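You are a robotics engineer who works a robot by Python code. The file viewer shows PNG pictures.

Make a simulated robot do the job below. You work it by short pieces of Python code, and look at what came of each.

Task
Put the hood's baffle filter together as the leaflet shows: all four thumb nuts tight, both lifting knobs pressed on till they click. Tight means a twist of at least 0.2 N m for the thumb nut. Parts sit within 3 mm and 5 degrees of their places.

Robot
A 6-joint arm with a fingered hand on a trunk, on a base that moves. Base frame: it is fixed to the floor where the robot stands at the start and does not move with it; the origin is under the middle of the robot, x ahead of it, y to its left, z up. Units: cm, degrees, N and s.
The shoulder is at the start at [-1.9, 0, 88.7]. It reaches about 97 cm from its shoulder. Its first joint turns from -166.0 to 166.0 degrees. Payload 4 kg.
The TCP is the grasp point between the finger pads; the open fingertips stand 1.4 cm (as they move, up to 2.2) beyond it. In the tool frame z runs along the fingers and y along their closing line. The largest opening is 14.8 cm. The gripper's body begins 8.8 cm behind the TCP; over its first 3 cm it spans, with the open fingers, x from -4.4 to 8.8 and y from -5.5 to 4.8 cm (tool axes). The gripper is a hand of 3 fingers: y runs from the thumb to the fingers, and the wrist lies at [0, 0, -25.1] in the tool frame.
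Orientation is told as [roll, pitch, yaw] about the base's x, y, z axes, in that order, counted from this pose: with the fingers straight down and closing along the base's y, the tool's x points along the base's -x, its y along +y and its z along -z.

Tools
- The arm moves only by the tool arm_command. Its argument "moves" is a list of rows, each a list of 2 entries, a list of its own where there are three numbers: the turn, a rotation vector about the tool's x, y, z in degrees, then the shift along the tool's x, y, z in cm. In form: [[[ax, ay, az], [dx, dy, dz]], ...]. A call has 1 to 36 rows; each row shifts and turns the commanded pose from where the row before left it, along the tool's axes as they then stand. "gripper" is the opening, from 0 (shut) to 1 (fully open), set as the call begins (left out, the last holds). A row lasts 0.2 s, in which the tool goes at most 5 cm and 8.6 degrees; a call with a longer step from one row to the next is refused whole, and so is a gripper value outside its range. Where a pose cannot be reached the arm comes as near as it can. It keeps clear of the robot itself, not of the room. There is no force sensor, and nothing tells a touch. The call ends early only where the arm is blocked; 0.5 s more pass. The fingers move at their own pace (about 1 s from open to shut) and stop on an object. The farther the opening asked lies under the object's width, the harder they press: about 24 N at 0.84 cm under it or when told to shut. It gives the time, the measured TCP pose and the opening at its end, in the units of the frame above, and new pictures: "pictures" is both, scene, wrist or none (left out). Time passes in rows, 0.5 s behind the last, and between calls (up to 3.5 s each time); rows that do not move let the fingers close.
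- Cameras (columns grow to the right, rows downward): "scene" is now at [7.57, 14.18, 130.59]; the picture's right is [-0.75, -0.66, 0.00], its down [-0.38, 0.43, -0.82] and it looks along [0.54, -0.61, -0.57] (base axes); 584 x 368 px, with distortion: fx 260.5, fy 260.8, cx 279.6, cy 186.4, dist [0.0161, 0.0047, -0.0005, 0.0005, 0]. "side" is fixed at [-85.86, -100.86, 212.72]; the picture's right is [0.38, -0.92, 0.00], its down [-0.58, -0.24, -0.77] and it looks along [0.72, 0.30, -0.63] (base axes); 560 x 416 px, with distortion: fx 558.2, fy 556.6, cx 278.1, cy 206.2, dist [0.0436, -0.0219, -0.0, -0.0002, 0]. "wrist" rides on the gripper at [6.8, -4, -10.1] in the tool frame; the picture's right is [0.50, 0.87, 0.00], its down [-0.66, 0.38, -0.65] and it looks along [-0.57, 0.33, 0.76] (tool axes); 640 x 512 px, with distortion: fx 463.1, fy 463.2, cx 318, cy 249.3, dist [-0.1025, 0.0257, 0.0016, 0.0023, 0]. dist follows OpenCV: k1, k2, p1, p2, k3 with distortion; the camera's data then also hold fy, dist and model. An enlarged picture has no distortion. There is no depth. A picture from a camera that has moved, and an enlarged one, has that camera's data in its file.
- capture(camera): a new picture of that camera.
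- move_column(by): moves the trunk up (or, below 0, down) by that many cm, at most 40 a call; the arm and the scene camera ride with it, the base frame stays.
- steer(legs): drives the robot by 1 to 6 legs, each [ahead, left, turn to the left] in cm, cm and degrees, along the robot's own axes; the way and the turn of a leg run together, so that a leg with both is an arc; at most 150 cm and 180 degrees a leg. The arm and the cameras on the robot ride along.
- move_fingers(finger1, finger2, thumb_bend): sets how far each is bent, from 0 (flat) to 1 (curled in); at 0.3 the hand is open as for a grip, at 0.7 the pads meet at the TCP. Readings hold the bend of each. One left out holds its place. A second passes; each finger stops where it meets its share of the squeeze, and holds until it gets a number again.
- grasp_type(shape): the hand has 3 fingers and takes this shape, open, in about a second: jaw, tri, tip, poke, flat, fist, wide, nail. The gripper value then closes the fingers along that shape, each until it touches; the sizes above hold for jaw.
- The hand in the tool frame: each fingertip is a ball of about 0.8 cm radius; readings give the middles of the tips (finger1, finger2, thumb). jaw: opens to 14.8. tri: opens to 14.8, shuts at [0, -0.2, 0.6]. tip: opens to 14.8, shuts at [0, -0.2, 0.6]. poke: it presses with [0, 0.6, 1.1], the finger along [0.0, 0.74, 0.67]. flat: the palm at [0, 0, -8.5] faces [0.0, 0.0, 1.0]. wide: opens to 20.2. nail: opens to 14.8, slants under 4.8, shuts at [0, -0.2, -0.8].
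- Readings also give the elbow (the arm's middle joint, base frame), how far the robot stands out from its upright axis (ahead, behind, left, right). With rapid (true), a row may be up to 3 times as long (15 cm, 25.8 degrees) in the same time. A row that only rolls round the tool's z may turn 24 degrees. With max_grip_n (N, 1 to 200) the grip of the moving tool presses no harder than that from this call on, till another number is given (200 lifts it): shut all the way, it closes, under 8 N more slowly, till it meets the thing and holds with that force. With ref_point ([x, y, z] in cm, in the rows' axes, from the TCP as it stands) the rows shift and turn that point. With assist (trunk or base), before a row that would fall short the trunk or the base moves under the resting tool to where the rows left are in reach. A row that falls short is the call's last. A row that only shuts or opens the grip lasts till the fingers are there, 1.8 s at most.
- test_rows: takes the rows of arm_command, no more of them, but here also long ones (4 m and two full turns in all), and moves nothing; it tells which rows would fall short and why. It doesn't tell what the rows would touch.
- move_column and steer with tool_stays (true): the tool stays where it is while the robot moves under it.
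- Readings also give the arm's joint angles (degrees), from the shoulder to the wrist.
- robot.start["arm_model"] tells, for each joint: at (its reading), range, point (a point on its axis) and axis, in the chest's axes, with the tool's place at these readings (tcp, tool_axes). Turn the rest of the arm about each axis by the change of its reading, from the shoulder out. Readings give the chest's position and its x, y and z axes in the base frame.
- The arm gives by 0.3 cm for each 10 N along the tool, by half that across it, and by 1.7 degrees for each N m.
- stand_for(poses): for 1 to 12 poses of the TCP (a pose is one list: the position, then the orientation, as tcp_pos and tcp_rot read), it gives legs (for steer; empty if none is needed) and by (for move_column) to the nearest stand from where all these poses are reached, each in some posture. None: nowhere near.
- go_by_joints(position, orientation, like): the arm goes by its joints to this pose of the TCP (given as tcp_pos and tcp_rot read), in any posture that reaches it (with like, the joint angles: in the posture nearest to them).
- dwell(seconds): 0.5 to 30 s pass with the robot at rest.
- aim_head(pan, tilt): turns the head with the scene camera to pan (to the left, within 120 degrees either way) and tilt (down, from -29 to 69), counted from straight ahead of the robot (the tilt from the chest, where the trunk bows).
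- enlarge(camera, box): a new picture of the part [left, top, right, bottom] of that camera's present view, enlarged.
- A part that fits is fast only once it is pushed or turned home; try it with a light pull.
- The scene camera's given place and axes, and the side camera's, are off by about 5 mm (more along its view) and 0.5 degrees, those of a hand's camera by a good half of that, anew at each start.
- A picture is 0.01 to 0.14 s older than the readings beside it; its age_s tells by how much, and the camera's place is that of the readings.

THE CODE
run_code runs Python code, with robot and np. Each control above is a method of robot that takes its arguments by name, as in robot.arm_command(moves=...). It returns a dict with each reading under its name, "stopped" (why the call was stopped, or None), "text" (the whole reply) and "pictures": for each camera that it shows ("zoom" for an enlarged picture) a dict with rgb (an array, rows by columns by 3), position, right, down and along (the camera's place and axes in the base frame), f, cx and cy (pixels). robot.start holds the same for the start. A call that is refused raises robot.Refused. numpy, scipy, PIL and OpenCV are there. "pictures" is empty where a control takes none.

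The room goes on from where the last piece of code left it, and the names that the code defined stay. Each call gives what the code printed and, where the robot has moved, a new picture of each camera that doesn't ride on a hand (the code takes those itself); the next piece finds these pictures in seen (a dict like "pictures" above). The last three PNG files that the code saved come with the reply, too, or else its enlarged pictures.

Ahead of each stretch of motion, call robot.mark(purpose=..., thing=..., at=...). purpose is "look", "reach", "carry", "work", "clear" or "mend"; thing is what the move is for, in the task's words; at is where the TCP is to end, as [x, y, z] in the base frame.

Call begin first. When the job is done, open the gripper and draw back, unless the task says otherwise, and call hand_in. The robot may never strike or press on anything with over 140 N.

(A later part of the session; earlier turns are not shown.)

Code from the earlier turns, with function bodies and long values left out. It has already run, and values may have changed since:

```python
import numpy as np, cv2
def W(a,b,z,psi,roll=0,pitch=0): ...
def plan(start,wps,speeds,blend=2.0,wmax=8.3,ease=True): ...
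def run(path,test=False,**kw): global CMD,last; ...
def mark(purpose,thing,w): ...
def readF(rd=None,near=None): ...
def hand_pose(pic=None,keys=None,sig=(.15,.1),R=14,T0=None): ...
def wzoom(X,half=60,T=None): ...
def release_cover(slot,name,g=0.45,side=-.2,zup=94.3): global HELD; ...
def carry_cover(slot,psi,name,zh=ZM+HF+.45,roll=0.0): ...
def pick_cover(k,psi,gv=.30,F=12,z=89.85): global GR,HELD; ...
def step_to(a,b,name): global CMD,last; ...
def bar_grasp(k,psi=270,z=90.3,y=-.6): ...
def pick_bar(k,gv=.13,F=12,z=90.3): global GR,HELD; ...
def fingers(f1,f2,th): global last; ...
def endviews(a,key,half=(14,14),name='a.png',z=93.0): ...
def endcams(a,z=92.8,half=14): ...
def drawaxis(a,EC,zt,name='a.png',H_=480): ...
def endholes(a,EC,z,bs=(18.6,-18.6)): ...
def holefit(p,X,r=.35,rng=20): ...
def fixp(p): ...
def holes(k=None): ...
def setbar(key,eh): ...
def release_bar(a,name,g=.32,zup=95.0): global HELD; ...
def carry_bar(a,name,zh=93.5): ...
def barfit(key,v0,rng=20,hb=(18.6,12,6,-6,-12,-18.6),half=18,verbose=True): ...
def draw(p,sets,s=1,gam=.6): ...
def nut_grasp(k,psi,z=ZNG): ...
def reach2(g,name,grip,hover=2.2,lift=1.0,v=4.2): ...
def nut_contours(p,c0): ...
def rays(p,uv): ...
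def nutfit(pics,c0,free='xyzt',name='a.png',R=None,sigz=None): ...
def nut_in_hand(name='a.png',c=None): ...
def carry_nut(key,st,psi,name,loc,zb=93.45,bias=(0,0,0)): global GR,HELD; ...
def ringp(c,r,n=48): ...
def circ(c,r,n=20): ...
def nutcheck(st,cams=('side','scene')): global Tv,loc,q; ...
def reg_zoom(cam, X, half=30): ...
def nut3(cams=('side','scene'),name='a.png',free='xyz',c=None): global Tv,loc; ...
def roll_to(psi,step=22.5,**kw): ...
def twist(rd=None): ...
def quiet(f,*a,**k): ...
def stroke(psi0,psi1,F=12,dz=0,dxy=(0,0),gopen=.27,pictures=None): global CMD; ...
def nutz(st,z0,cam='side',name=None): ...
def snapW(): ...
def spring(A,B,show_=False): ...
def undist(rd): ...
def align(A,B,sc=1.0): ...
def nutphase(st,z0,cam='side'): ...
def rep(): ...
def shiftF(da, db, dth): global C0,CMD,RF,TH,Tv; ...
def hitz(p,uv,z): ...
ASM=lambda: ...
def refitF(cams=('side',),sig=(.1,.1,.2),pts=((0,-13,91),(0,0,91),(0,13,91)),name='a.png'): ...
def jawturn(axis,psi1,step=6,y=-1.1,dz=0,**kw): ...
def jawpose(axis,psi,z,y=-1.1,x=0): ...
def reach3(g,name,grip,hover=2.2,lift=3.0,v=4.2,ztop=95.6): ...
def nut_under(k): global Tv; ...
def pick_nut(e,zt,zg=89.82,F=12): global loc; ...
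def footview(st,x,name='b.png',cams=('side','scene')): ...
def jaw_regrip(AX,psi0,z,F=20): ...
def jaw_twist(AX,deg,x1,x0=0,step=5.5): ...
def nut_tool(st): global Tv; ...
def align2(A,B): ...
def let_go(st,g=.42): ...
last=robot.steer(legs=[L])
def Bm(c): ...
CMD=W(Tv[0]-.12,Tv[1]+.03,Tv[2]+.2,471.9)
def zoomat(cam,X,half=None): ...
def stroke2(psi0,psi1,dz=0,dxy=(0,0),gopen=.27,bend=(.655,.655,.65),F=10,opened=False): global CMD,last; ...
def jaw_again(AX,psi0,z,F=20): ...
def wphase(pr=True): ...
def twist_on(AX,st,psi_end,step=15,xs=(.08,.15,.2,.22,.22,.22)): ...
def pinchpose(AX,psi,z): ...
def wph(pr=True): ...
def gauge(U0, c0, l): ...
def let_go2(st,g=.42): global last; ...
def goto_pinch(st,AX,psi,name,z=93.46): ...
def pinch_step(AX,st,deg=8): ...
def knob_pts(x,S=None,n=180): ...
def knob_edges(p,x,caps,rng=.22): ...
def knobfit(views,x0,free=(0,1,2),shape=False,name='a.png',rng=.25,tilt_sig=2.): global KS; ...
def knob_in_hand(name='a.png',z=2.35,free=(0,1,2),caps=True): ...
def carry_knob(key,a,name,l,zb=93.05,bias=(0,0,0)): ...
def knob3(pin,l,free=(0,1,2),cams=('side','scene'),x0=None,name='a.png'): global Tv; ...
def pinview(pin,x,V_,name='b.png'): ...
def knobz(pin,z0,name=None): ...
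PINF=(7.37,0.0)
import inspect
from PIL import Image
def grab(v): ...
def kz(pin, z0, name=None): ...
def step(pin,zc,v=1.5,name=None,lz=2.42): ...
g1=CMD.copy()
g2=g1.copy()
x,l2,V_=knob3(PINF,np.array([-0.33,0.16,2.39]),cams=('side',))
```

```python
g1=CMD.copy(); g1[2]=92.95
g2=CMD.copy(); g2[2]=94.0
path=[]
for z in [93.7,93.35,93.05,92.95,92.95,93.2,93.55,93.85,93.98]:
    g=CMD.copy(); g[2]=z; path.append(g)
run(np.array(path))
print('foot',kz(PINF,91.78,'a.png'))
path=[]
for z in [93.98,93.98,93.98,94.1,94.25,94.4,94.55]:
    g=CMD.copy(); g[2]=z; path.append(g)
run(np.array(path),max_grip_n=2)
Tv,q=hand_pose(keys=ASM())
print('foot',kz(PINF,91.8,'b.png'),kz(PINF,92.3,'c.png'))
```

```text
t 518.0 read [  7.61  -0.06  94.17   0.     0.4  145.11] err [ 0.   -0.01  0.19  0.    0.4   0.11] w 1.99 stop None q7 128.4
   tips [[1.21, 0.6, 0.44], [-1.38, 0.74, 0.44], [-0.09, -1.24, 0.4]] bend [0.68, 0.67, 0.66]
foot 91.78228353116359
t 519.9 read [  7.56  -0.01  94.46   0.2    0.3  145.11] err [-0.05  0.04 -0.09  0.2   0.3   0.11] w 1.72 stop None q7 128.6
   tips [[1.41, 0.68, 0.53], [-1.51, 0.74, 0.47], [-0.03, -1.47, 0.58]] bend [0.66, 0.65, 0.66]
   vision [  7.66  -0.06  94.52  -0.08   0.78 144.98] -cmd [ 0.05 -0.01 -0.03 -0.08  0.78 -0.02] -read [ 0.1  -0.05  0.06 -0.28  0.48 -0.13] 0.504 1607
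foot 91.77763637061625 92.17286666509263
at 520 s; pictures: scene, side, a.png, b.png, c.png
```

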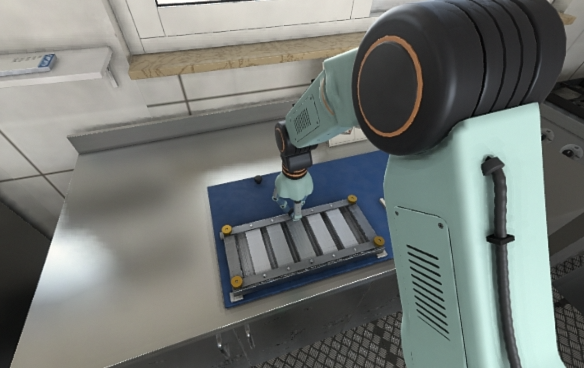

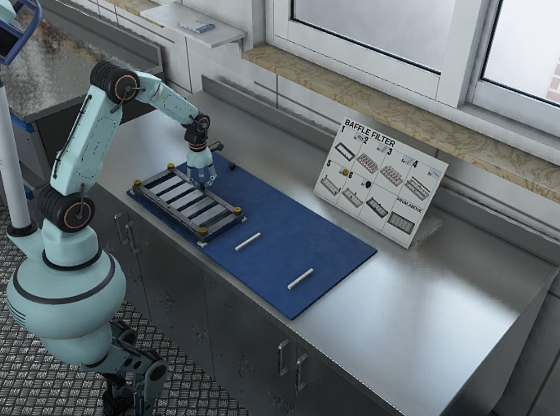

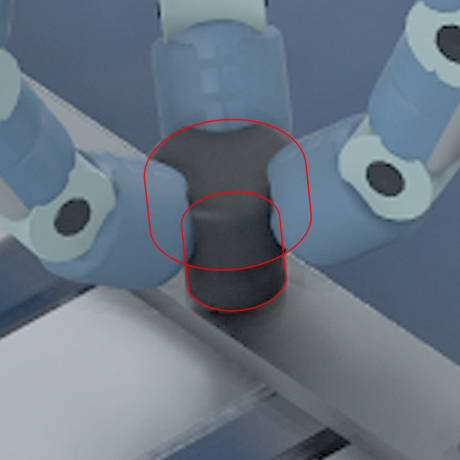

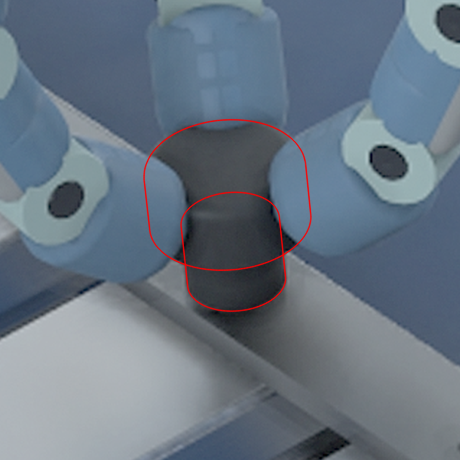

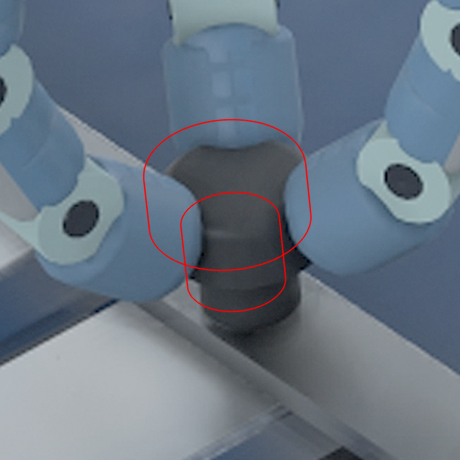

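```python
K1=np.array([26.15,5.42])
c0=CMD.copy()
up=c0.copy(); up[2]=96.6
hov=W(K1[0]+0.25,K1[1]-0.03,93.0,145)
mid=hov.copy(); mid[0]-=3.0; mid[1]-=0.8; mid[2]=96.6
mark('clear','lifting knob',up)
p=plan(c0,[up,mid,hov],[2.5,4.2,3.0],blend=1.6)
p=np.array(p); print(np.round(p[:,:3],2))
```

```text
[[ 7.61 -0.05 95.65]
 [10.18  0.7  96.6 ]
 [13.7   1.74 96.6 ]
 [17.23  2.77 96.6 ]
 [20.75  3.81 96.6 ]
 [23.84  4.7  95.94]
 [25.57  5.17 93.99]
 [26.4   5.39 93.  ]]
at 520 s; pictures: none, as the robot has not moved
```

```python
def pts(rows,base):
    out=[]
    for r_ in rows:
        g=base.copy(); g[:3]=r_; out.append(g)
    return np.array(out)
a0,b0,z0=c0[:3]
p1=pts([[a0,b0,z0-0.1],[a0,b0,z0-0.1],[a0,b0,95.1],[a0,b0,96.2],[a0+0.5,b0+0.15,97.1]],c0)
p2=pts([[10.2,0.7,97.5],[13.6,1.75,97.4],[17.4,2.85,97.0],[21.0,3.9,96.3],[23.9,4.7,95.3],[25.7,5.2,94.2],[26.3,5.36,93.4],[26.4,5.39,93.0]],c0)
mark('reach','lifting knob',W(26.4,5.39,90.74,145))
run(np.vstack([p1,p2]),gripper=0.3,max_grip_n=15)
x,l2,V_=knob3(K1,np.array([-0.33,0.16,4.6]),cams=('side',),x0=[K1[0],K1[1],88.4])
print(x,l2)
print('first knob foot',kz(PINF,91.78,'b.png'))
```

```text
t 523.7 read [ 26.42   4.98  93.03   0.2    0.3  145.01] err [ 0.02 -0.41  0.03  0.2   0.3   0.01] w 4.38 stop None q7 131.9
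   tips [[2.5, 1.49, 0.6], [-2.52, 1.49, 0.67], [0.0, -3.0, 0.62]] bend [0.58, 0.58, 0.58]
   vision [ 26.63   4.99  93.     0.28   0.43 144.92] -cmd [ 0.23 -0.4  -0.    0.28  0.43 -0.08] -read [ 0.21  0.01 -0.03  0.08  0.13 -0.09] 0.503 559
    side shift px [0. 0.] px/cm 40.4 0 0
   knob foot [26.24  5.56 88.24] tilt [0. 0.] mad 0.014 [[138, 15], [111, 61]] 
   foot in tool [-0.68 -0.26  4.75]
[26.24007126  5.56013809 88.23996759  0.          0.        ] [-0.68383212 -0.26160821  4.75173307]
first knob foot 91.78906567255568
at 524 s; pictures: scene, side, a.png, b.png
```

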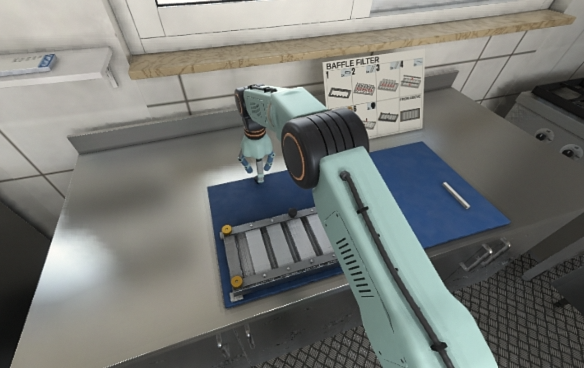

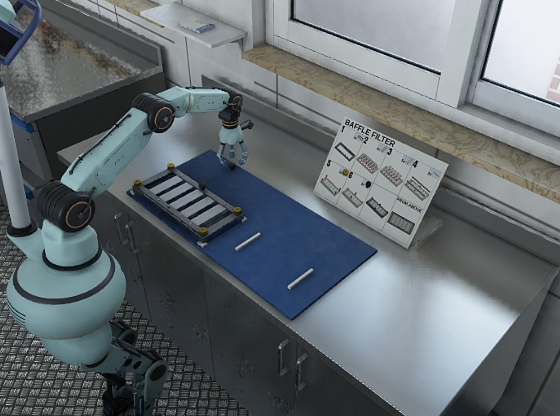

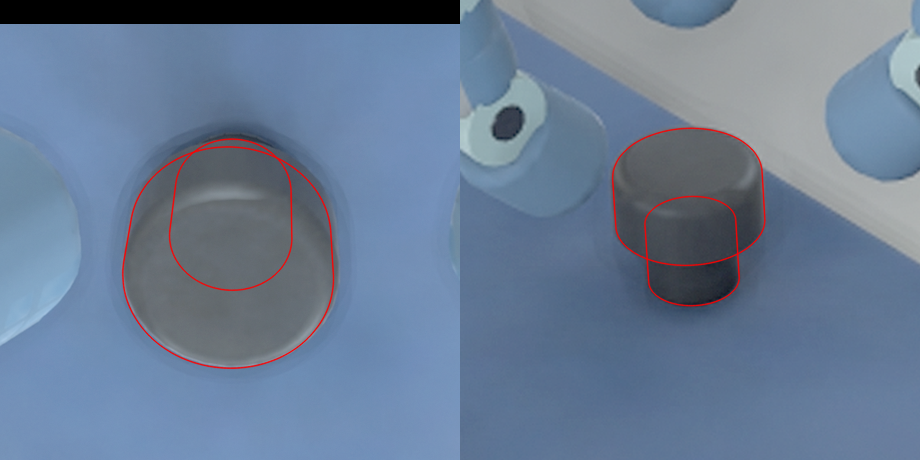

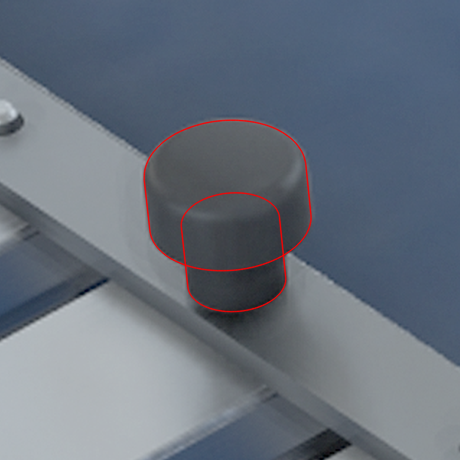

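```python
c0=CMD.copy()
p=pts([[26.36,5.75,92.6],[26.35,5.9,91.8],[26.35,5.9,91.05],[26.35,5.9,90.72]],c0)
run(p)
x,l2,V_=knob3(K1,np.array([-0.33,0.16,2.4]),cams=('side',),x0=[26.24,5.56,88.3])
print(x,l2)
```

```text
t 524.8 read [ 26.41   5.55  90.75   0.2    0.3  145.01] err [ 0.06 -0.35  0.03  0.2   0.3   0.01] w 4.38 stop None q7 132.4
   tips [[2.5, 1.49, 0.6], [-2.52, 1.49, 0.67], [0.0, -3.0, 0.62]] bend [0.58, 0.58, 0.58]
   vision [ 26.49   5.49  90.8    0.25   0.3  145.  ] -cmd [ 0.14 -0.41  0.08  0.25  0.3  -0.  ] -read [ 0.08 -0.05  0.05  0.05  0.   -0.01] 0.52 247
    side shift px [0. 0.] px/cm 40.4 0 0
   knob foot [26.239  5.546 88.246] tilt [0. 0.] mad 0.0249 [[140, 28], [123, 61]] 
   foot in tool [-0.25  0.09  2.56]
[26.2391409   5.54570391 88.24582141  0.          0.        ] [-0.24904094  0.09177612  2.5554655 ]
at 525 s; pictures: scene, side, a.png
```

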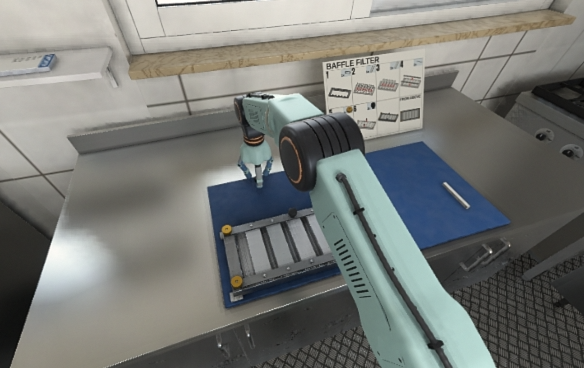

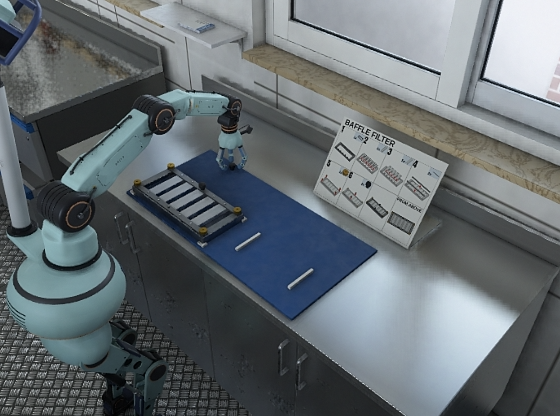

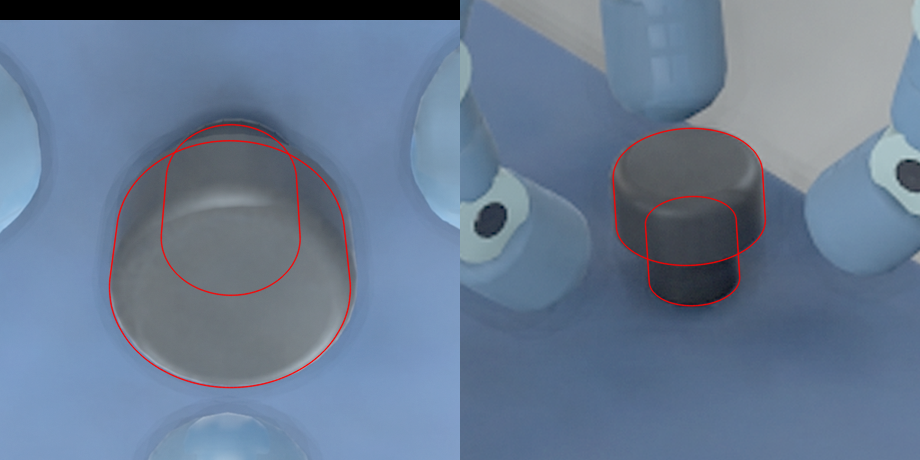

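```python
c0=CMD.copy(); g=c0.copy(); g[2]=90.64
run(np.array([g,g,g,g]),gripper=0.03,max_grip_n=15)
x,l2,V_=knob3(K1,np.array([-0.3,0.12,2.42]),free=(0,1,2,3,4),cams=('side',),x0=[26.24,5.55,88.25])
print(x,l2)
```

```text
t 526.4 read [ 26.41   5.62  90.72   0.     0.3  145.01] err [ 0.06 -0.28  0.08  0.    0.3   0.01] w 2.16 stop None q7 132.4
   tips [[1.46, 0.83, 0.53], [-1.43, 0.85, 0.6], [-0.05, -1.66, 0.46]] bend [0.65, 0.65, 0.64]
   vision [ 26.62   5.55  90.64  -0.04   0.28 145.05] -cmd [ 0.27 -0.35  0.   -0.04  0.28  0.05] -read [ 0.21 -0.07 -0.08 -0.04 -0.02  0.04] 0.5 209
    side shift px [0. 0.] px/cm 40.4 0 0
   knob foot [26.239  5.624 88.335] tilt [1.2 5. ] mad 0.017 [[42, 24], [34, 50]] 
   foot in tool [-0.37  0.16  2.31]
[26.23892445  5.62438106 88.33521523  1.16814591  4.98851803] [-0.36634207  0.1591057   2.3051621 ]
at 526 s; pictures: scene, side, a.png
```

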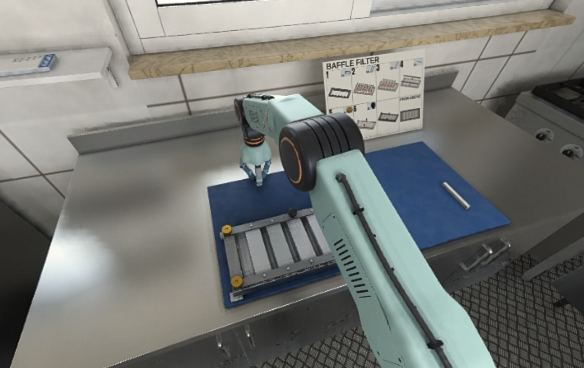

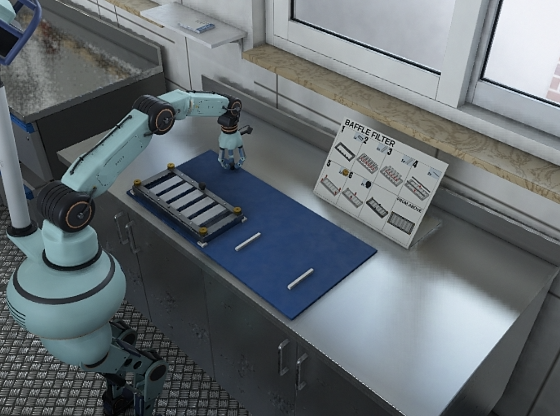

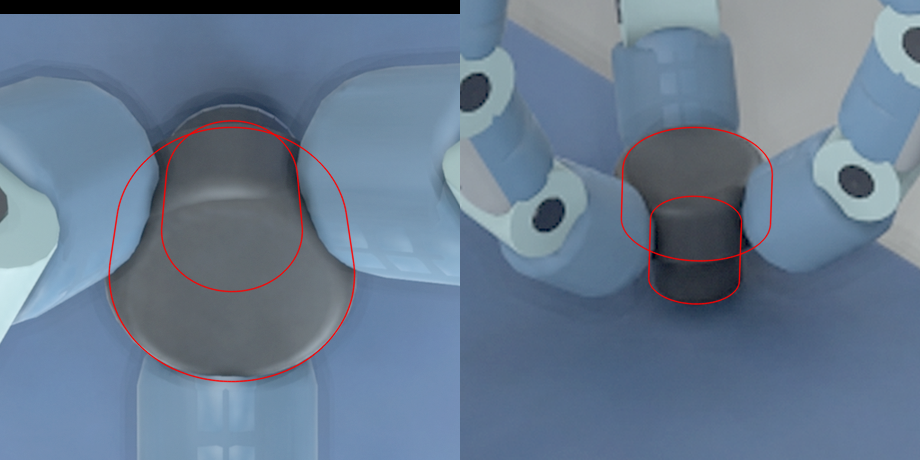

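```python
X=np.array([26.24,5.6,89.4])
a=zoomat('side',X,5); b=zoomat('scene',X,8); c=wzoom(X,60)
ims=[Image.fromarray(np.clip(grab(v).astype(float)*1.6,0,255).astype(np.uint8)).resize((600,600)) for v in (a,b,c)]
o=Image.new('RGB',(1800,600))
for i,m in enumerate(ims): o.paste(m,(600*i,0))
o.save('b.png')
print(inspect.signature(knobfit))
import dis
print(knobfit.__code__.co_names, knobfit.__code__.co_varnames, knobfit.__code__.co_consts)
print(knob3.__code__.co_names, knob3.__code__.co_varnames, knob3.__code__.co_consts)
print(last['text'][:400])
```

```text
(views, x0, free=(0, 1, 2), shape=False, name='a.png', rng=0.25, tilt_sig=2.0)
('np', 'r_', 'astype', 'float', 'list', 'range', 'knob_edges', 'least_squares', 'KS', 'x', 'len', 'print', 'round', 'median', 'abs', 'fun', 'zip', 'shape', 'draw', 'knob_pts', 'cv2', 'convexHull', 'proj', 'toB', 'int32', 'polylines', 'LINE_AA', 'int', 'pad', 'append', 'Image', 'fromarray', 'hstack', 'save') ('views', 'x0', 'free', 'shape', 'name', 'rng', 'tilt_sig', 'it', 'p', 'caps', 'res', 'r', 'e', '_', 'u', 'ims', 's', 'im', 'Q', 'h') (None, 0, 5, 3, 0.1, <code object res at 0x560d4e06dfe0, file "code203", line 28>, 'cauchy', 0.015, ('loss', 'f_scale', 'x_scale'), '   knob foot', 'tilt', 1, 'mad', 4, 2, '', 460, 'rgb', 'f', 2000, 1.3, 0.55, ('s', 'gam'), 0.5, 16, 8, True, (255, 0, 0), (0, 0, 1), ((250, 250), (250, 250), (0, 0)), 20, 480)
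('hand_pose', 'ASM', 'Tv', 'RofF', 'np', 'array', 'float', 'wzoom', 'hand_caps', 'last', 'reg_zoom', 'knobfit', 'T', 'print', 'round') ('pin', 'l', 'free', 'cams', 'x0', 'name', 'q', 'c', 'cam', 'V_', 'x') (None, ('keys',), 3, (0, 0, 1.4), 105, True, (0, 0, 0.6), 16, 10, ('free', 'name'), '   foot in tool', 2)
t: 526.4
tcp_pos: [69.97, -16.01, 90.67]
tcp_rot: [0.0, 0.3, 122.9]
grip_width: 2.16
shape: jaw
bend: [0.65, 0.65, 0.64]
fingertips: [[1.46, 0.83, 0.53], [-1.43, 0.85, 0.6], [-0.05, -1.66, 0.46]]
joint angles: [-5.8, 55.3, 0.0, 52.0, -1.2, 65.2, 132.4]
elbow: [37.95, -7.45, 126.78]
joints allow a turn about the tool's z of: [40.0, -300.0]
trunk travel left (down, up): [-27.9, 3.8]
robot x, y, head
at 526 s; pictures: b.png
```

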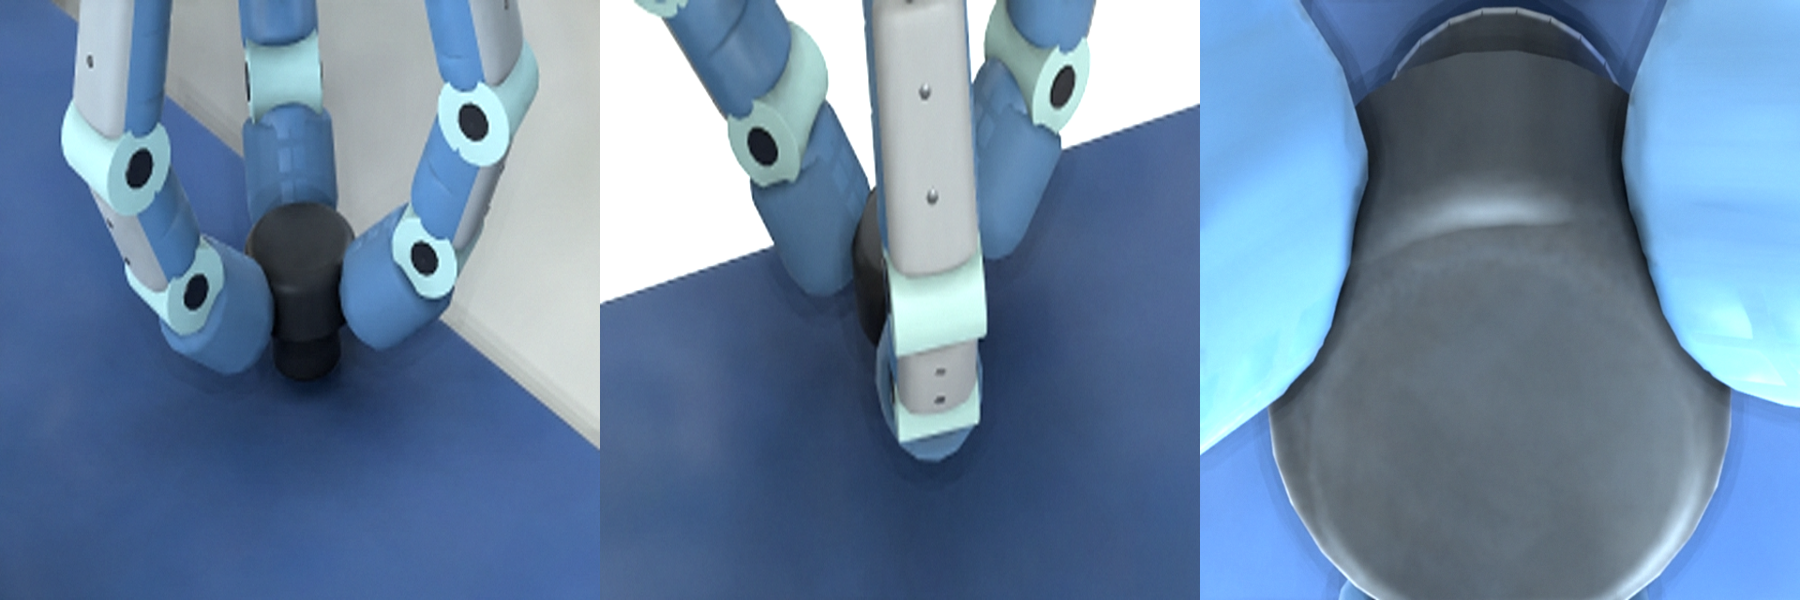

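```python
PINN=(-7.44,0.0)
c0=CMD.copy()
tgt=W(-7.17,-0.02,95.55,145)
mark('carry','lifting knob',W(-7.17,-0.02,94.15,145))
p=pts([[26.35,5.9,91.1],[26.2,5.87,92.4],[25.2,5.7,94.3],[22.9,5.3,96.2],[19.4,4.7,97.4],[15.2,3.95,97.9],[10.8,3.2,98.0],[6.4,2.4,98.0],[2.1,1.65,97.9],[-1.7,0.95,97.7],[-4.6,0.43,97.35],[-6.4,0.12,96.85],[-7.05,0.0,96.3],[-7.17,-0.02,95.85],[-7.17,-0.02,95.55]],c0)
run(p)
x,l2,V_=knob3(PINN,np.array([-0.33,0.16,2.38]),cams=('side',))
pinview(PINN,x,V_)
```

```text
t 529.8 read [ -7.37   0.12  95.57   0.     0.2  144.51] err [-0.2   0.14  0.02  0.    0.2  -0.49] w 2.16 stop None q7 130.6
   tips [[1.46, 0.83, 0.53], [-1.53, 0.79, 0.47], [-0.05, -1.66, 0.46]] bend [0.65, 0.65, 0.64]
   vision [ -7.32   0.01  95.52  -0.14   0.32 144.53] -cmd [-0.15  0.03 -0.03 -0.14  0.32 -0.47] -read [ 0.05 -0.11 -0.05 -0.14  0.12  0.02] 0.437 818
    side shift px [-2.9  2.5] px/cm 45.0 0.407 1201
   knob foot [-7.435  0.049 93.271] tilt [0. 0.] mad 0.0054 [[43, 26], [39, 47]] 
   foot in tool [-0.13  0.04  2.24]
at 530 s; pictures: scene, side, a.png, b.png
```

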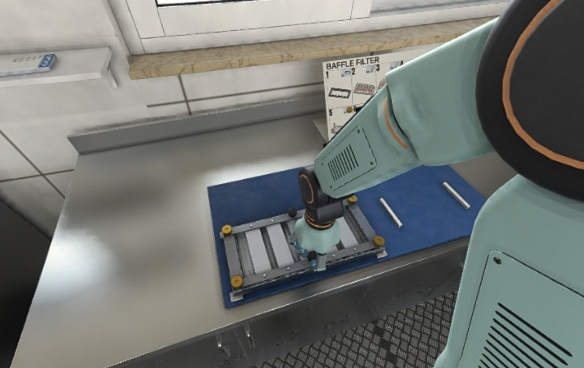

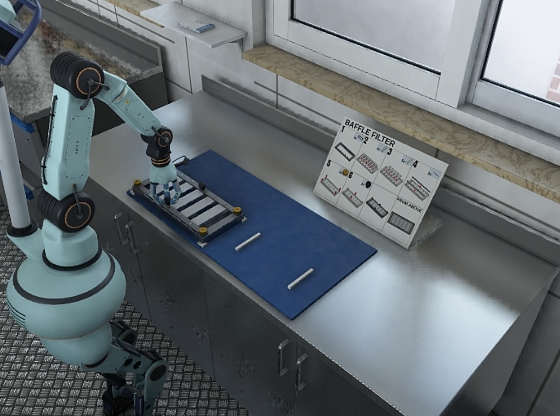

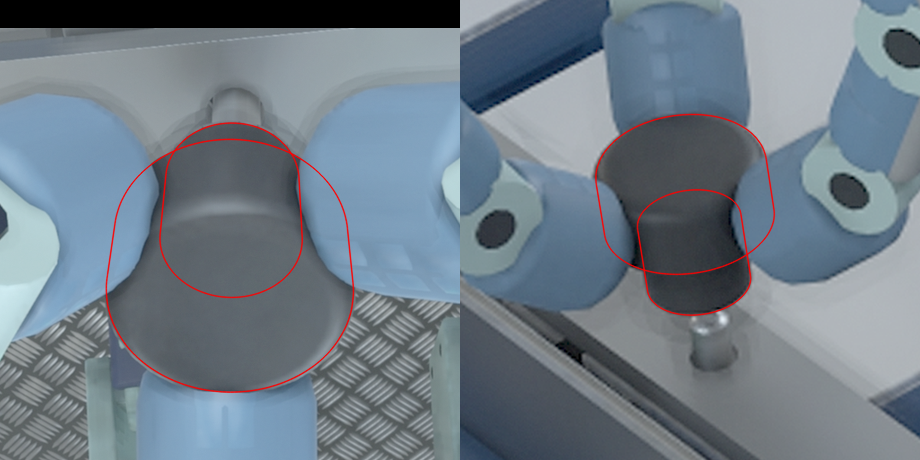

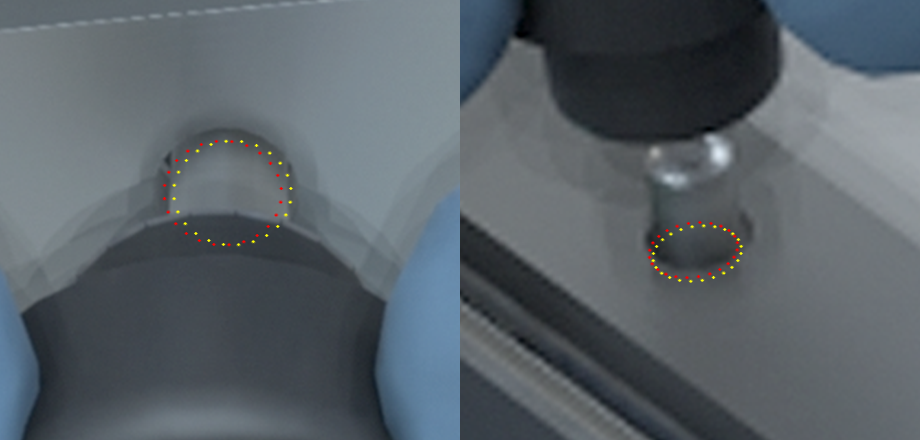

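```python
c0=CMD.copy()
mark('work','lifting knob',W(-7.15,-0.06,94.06,145))
p=pts([[-7.15,-0.06,95.25],[-7.15,-0.06,94.95],[-7.15,-0.06,94.7],[-7.15,-0.06,94.52]],c0)
run(p)
x,l2,V_=knob3(PINN,np.array([-0.13,0.04,2.24]),cams=('side',))
pinview(PINN,x,V_)
print(kz(PINN,x[2]))
```

```text
t 530.7 read [ -7.26   0.01  94.73  -0.1    0.3  144.51] err [-0.11  0.07  0.21 -0.1   0.3  -0.49] w 2.17 stop None q7 130.2
   tips [[1.4, 0.7, 0.36], [-1.44, 0.65, 0.37], [0.01, -1.47, 0.39]] bend [0.67, 0.67, 0.64]
   vision [ -7.15  -0.15  94.77  -0.2    0.38 144.51] -cmd [ 0.   -0.09  0.25 -0.2   0.38 -0.49] -read [ 0.11 -0.16  0.04 -0.1   0.08  0.  ] 0.446 792
    side shift px [0.5 0.7] px/cm 44.9 0.416 1084
   knob foot [-7.294 -0.007 92.541] tilt [0. 0.] mad 0.0073 [[32, 23], [27, 47]] 
   foot in tool [-0.22 -0.03  2.22]
92.56875103778341
at 531 s; pictures: scene, side, a.png, b.png
```

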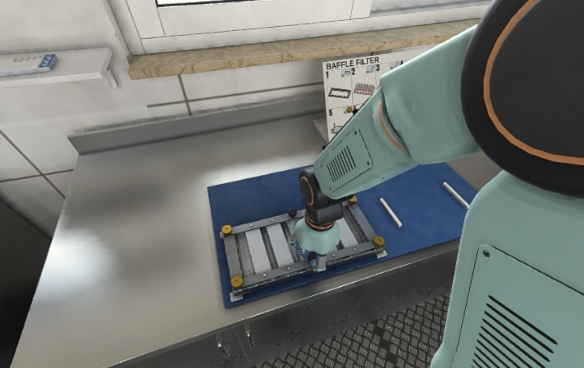

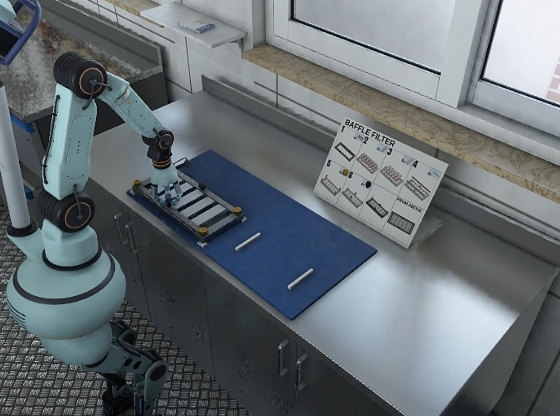

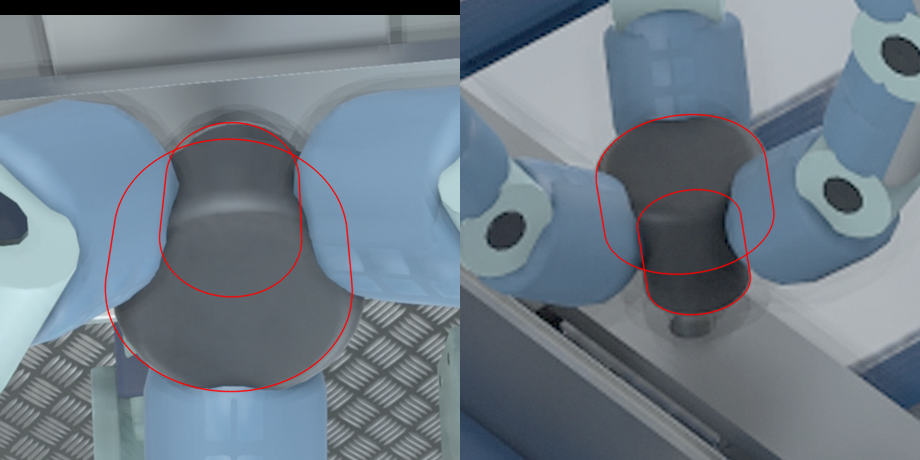

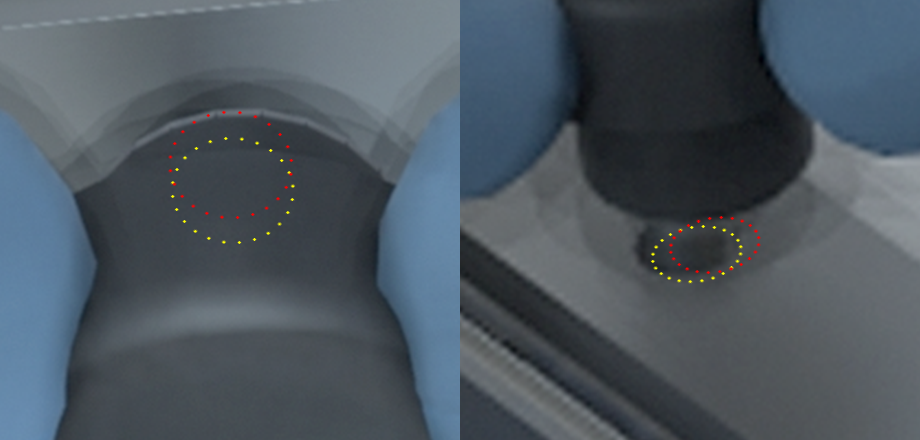

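```python
c0=CMD.copy()
p=pts([[-7.27,-0.03,94.72],[-7.35,-0.01,94.72],[-7.35,-0.01,94.58],[-7.35,-0.01,94.45]],c0)
run(p)
x,l2,V_=knob3(PINN,np.array([-0.2,0.0,2.22]),cams=('side',))
pinview(PINN,x,V_)
print(kz(PINN,x[2]))
```

```text
t 531.8 read [ -7.36  -0.    94.31   0.     0.3  144.51] err [-0.01  0.01 -0.14  0.    0.3  -0.49] w 2.17 stop None q7 130.5
   tips [[1.48, 0.69, 0.47], [-1.44, 0.65, 0.37], [0.01, -1.47, 0.39]] bend [0.67, 0.67, 0.64]
   vision [ -7.33  -0.05  94.4   -0.2    0.3  144.49] -cmd [ 0.02 -0.04 -0.05 -0.2   0.3  -0.51] -read [ 0.03 -0.04  0.09 -0.2  -0.   -0.02] 0.447 721
    side shift px [0.7 0.8] px/cm 44.9 0.408 954
   knob foot [-7.466  0.103 92.127] tilt [0. 0.] mad 0.0108 [[32, 25], [26, 46]] 
   foot in tool [-0.21 -0.04  2.27]
92.16578579968967
at 532 s; pictures: scene, side, a.png, b.png
```

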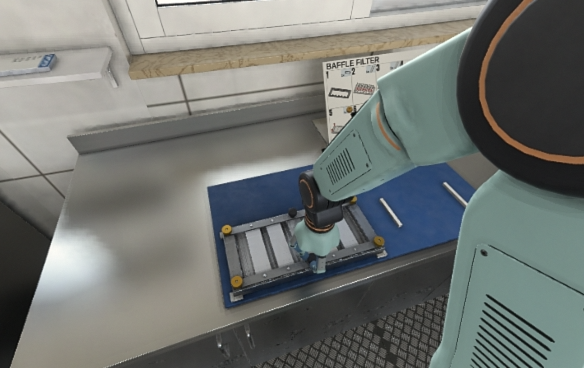

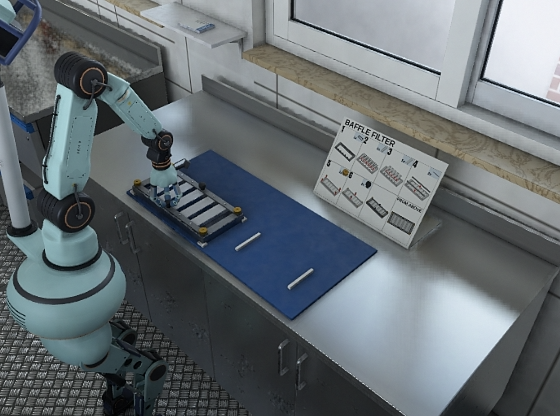

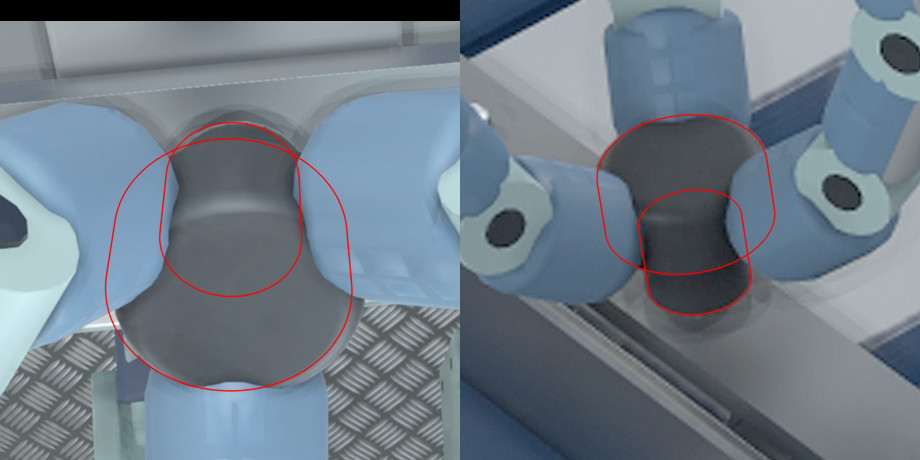

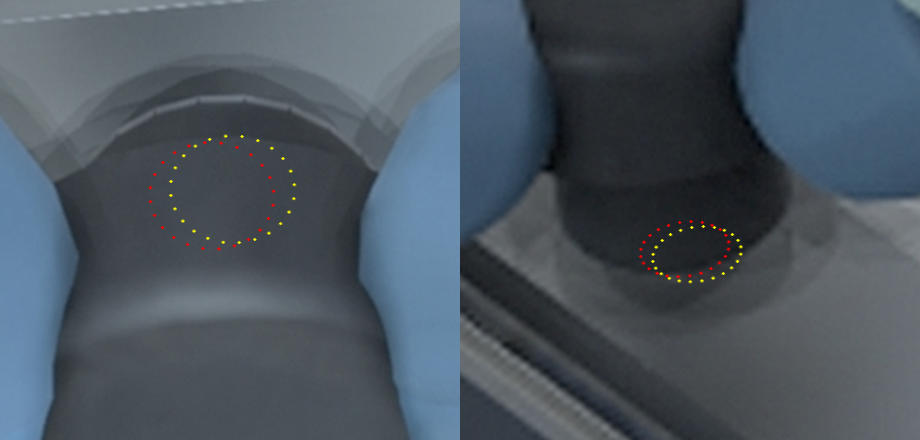

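```python
for i,zc in enumerate([94.25,94.05,93.85,93.65]):
    z=step(PINN,zc,name='k%d.png'%i,lz=2.2)
    if z<91.83: break
```

```text
CMD 94.25 read 94.23 (-0.02) vis 94.20 (-0.05) xy -7.33 -0.04 foot 91.964 foot-CMD -2.29 tipz 0.41 w 2.17 None
CMD 94.05 read 94.11 (+0.06) vis 94.04 (-0.01) xy -7.31 -0.04 foot 91.846 foot-CMD -2.20 tipz 0.41 w 2.18 None
CMD 93.85 read 94.09 (+0.24) vis 93.99 (+0.14) xy -7.29 -0.05 foot 91.814 foot-CMD -2.04 tipz 0.41 w 2.20 None
at 533 s; pictures: scene, side, k0.png, k1.png, k2.png
```

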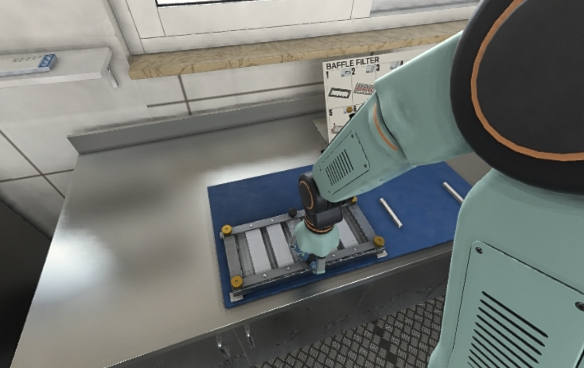

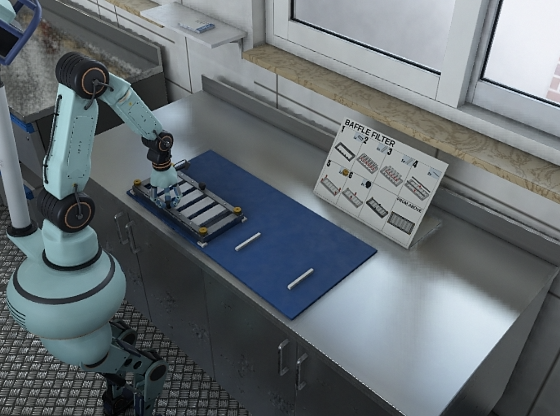

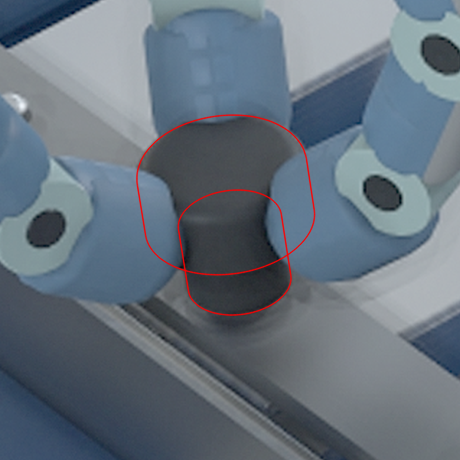

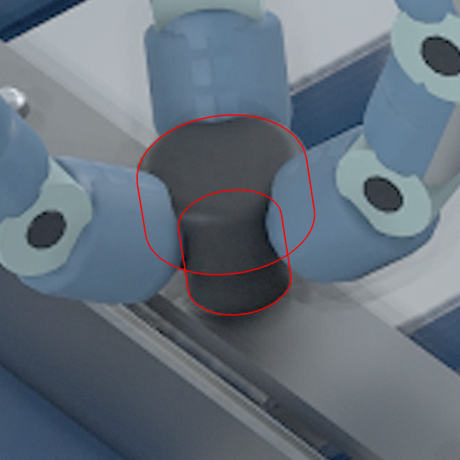

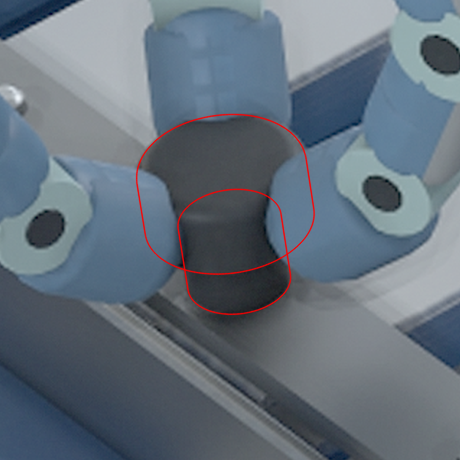

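```python
for i,zc in enumerate([93.55,93.25,92.9]):
    z=step(PINN,zc,name='k%d.png'%i,lz=2.3)
```

```text
CMD 93.55 read 94.01 (+0.46) vis 93.95 (+0.40) xy -7.30 -0.03 foot 91.817 foot-CMD -1.73 tipz 0.41 w 2.23 None
CMD 93.25 read 93.87 (+0.62) vis 93.87 (+0.62) xy -7.31 -0.07 foot 91.818 foot-CMD -1.43 tipz 0.41 w 2.28 None
CMD 92.90 read 93.96 (+1.06) vis 93.80 (+0.90) xy -7.30 -0.06 foot 91.818 foot-CMD -1.08 tipz 0.43 w 2.34 None
at 534 s; pictures: scene, side, k0.png, k1.png, k2.png
```

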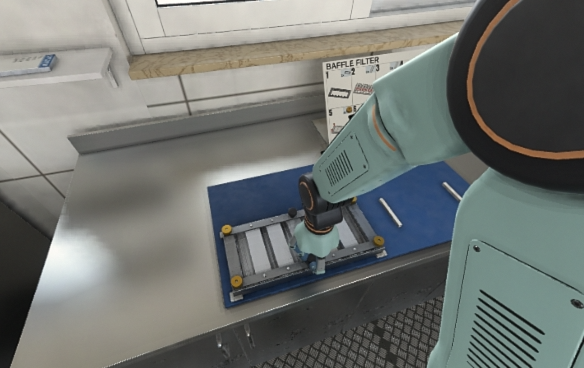

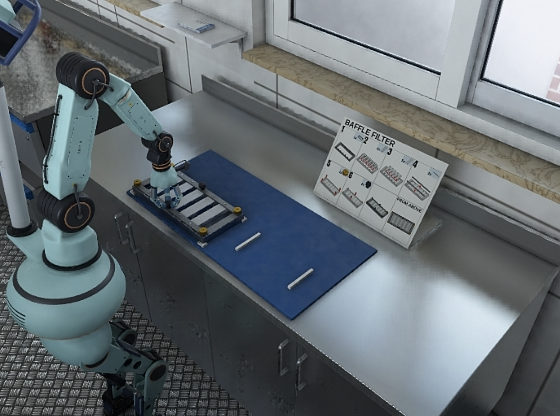

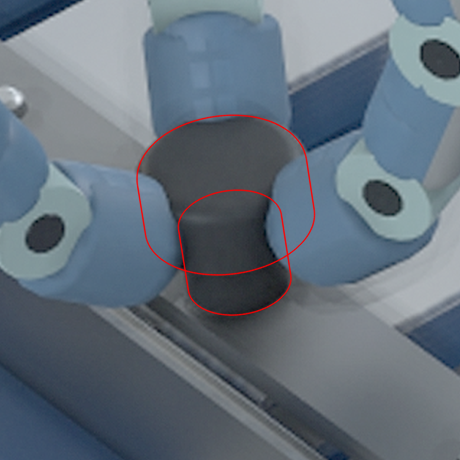

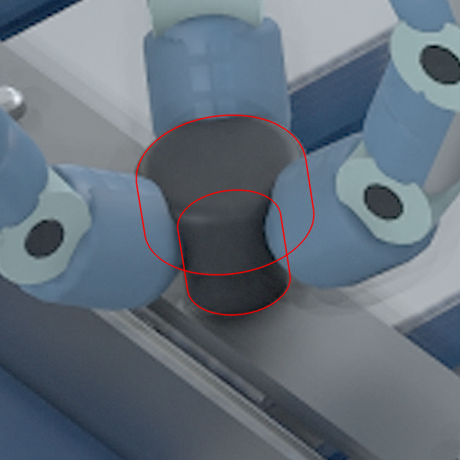

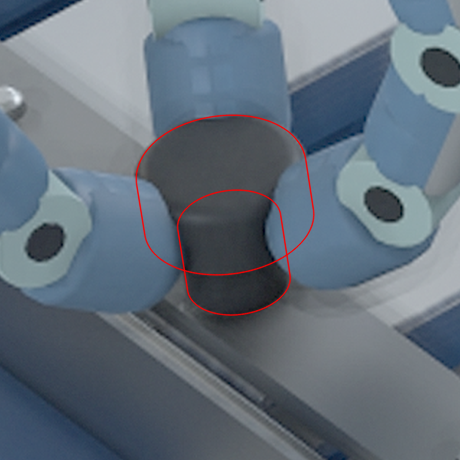

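```python
c0=CMD.copy(); a0,b0=c0[:2]
run(pts([[a0,b0,93.2],[a0,b0,93.6],[a0,b0,93.88]],c0))
rd=readF(); Tv,q=hand_pose(keys=ASM()); print('foot',kz(PINN,91.81,'a.png'))
run(pts([[a0,b0,93.88],[a0,b0,93.88],[a0,b0,94.0],[a0,b0,94.15],[a0,b0,94.3],[a0,b0,94.4]],c0),max_grip_n=2.5)
Tv,q=hand_pose(keys=ASM())
print('foot',kz(PINN,91.81,'b.png'),kz(PINN,92.2,'c.png'))
```

```text
t 535.5 read [ -7.29   0.1   94.02  -0.1    0.3  144.41] err [ 0.06  0.11  0.14 -0.1   0.3  -0.59] w 2.22 stop None q7 130.8
   tips [[1.34, 0.74, 0.47], [-1.26, 0.67, 0.42], [0.02, -1.58, 0.4]] bend [0.67, 0.67, 0.64]
   vision [ -7.3   -0.02  93.95  -0.26   0.26 144.38] -cmd [ 0.05 -0.01  0.07 -0.26  0.26 -0.62] -read [-0.01 -0.12 -0.07 -0.16 -0.04 -0.03] 0.454 674
foot 91.81759251777534
t 537.2 read [ -7.4    0.08  94.37   0.     0.2  144.41] err [-0.05  0.09 -0.03  0.    0.2  -0.59] w 2.01 stop None q7 130.6
   tips [[1.61, 0.84, 0.56], [-1.4, 0.76, 0.51], [0.02, -1.58, 0.61]] bend [0.65, 0.66, 0.65]
   vision [ -7.41   0.01  94.27  -0.19   0.2  144.45] -cmd [-0.06  0.02 -0.13 -0.19  0.2  -0.55] -read [-0.01 -0.07 -0.1  -0.19  0.    0.04] 0.437 743
foot 91.81533695770341 91.81103402628885
at 537 s; pictures: scene, side, a.png, b.png, c.png
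```

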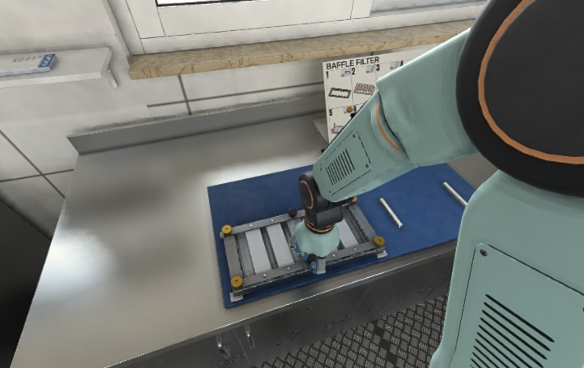

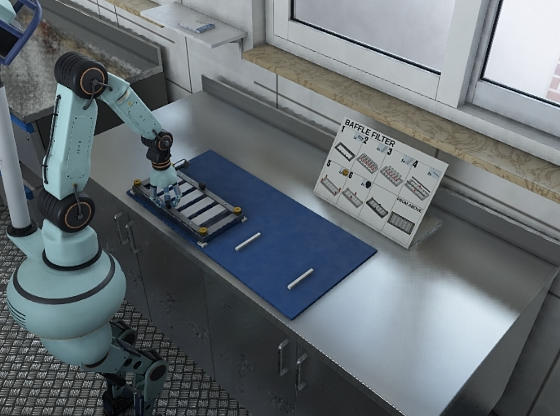

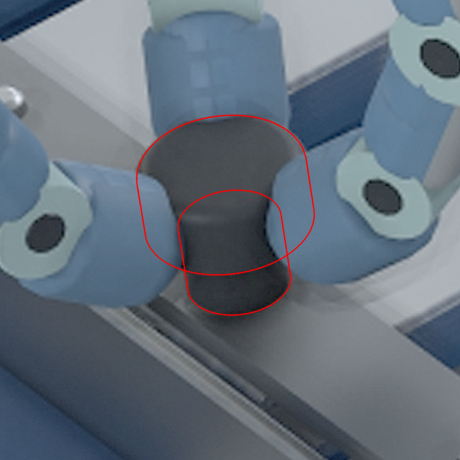

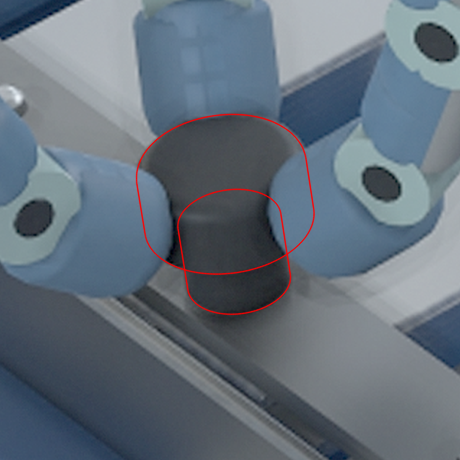

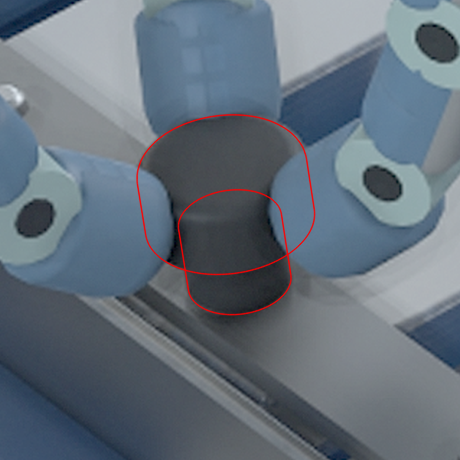

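```python
c0=CMD.copy(); a0,b0=c0[:2]
run(pts([[a0,b0,94.55],[a0,b0,94.7]],c0))
Tv,q=hand_pose(keys=ASM())
print('foot',kz(PINN,91.81,'b.png'),kz(PINN,92.15,'c.png'))
```

```text
t 538.1 read [ -7.49  -0.    94.68   0.     0.2  144.41] err [-0.14  0.01 -0.02  0.    0.2  -0.59] w 1.9 stop None q7 130.4
   tips [[1.52, 0.81, 0.59], [-1.43, 0.87, 0.53], [-0.11, -1.78, 0.53]] bend [0.65, 0.66, 0.65]
   vision [ -7.36  -0.06  94.56  -0.17   0.24 144.48] -cmd [-0.01 -0.05 -0.14 -0.17  0.24 -0.52] -read [ 0.13 -0.06 -0.12 -0.17  0.04  0.07] 0.434 796
foot 91.81563162213293 91.81341067287836
at 538 s; pictures: scene, side, b.png, c.png
```

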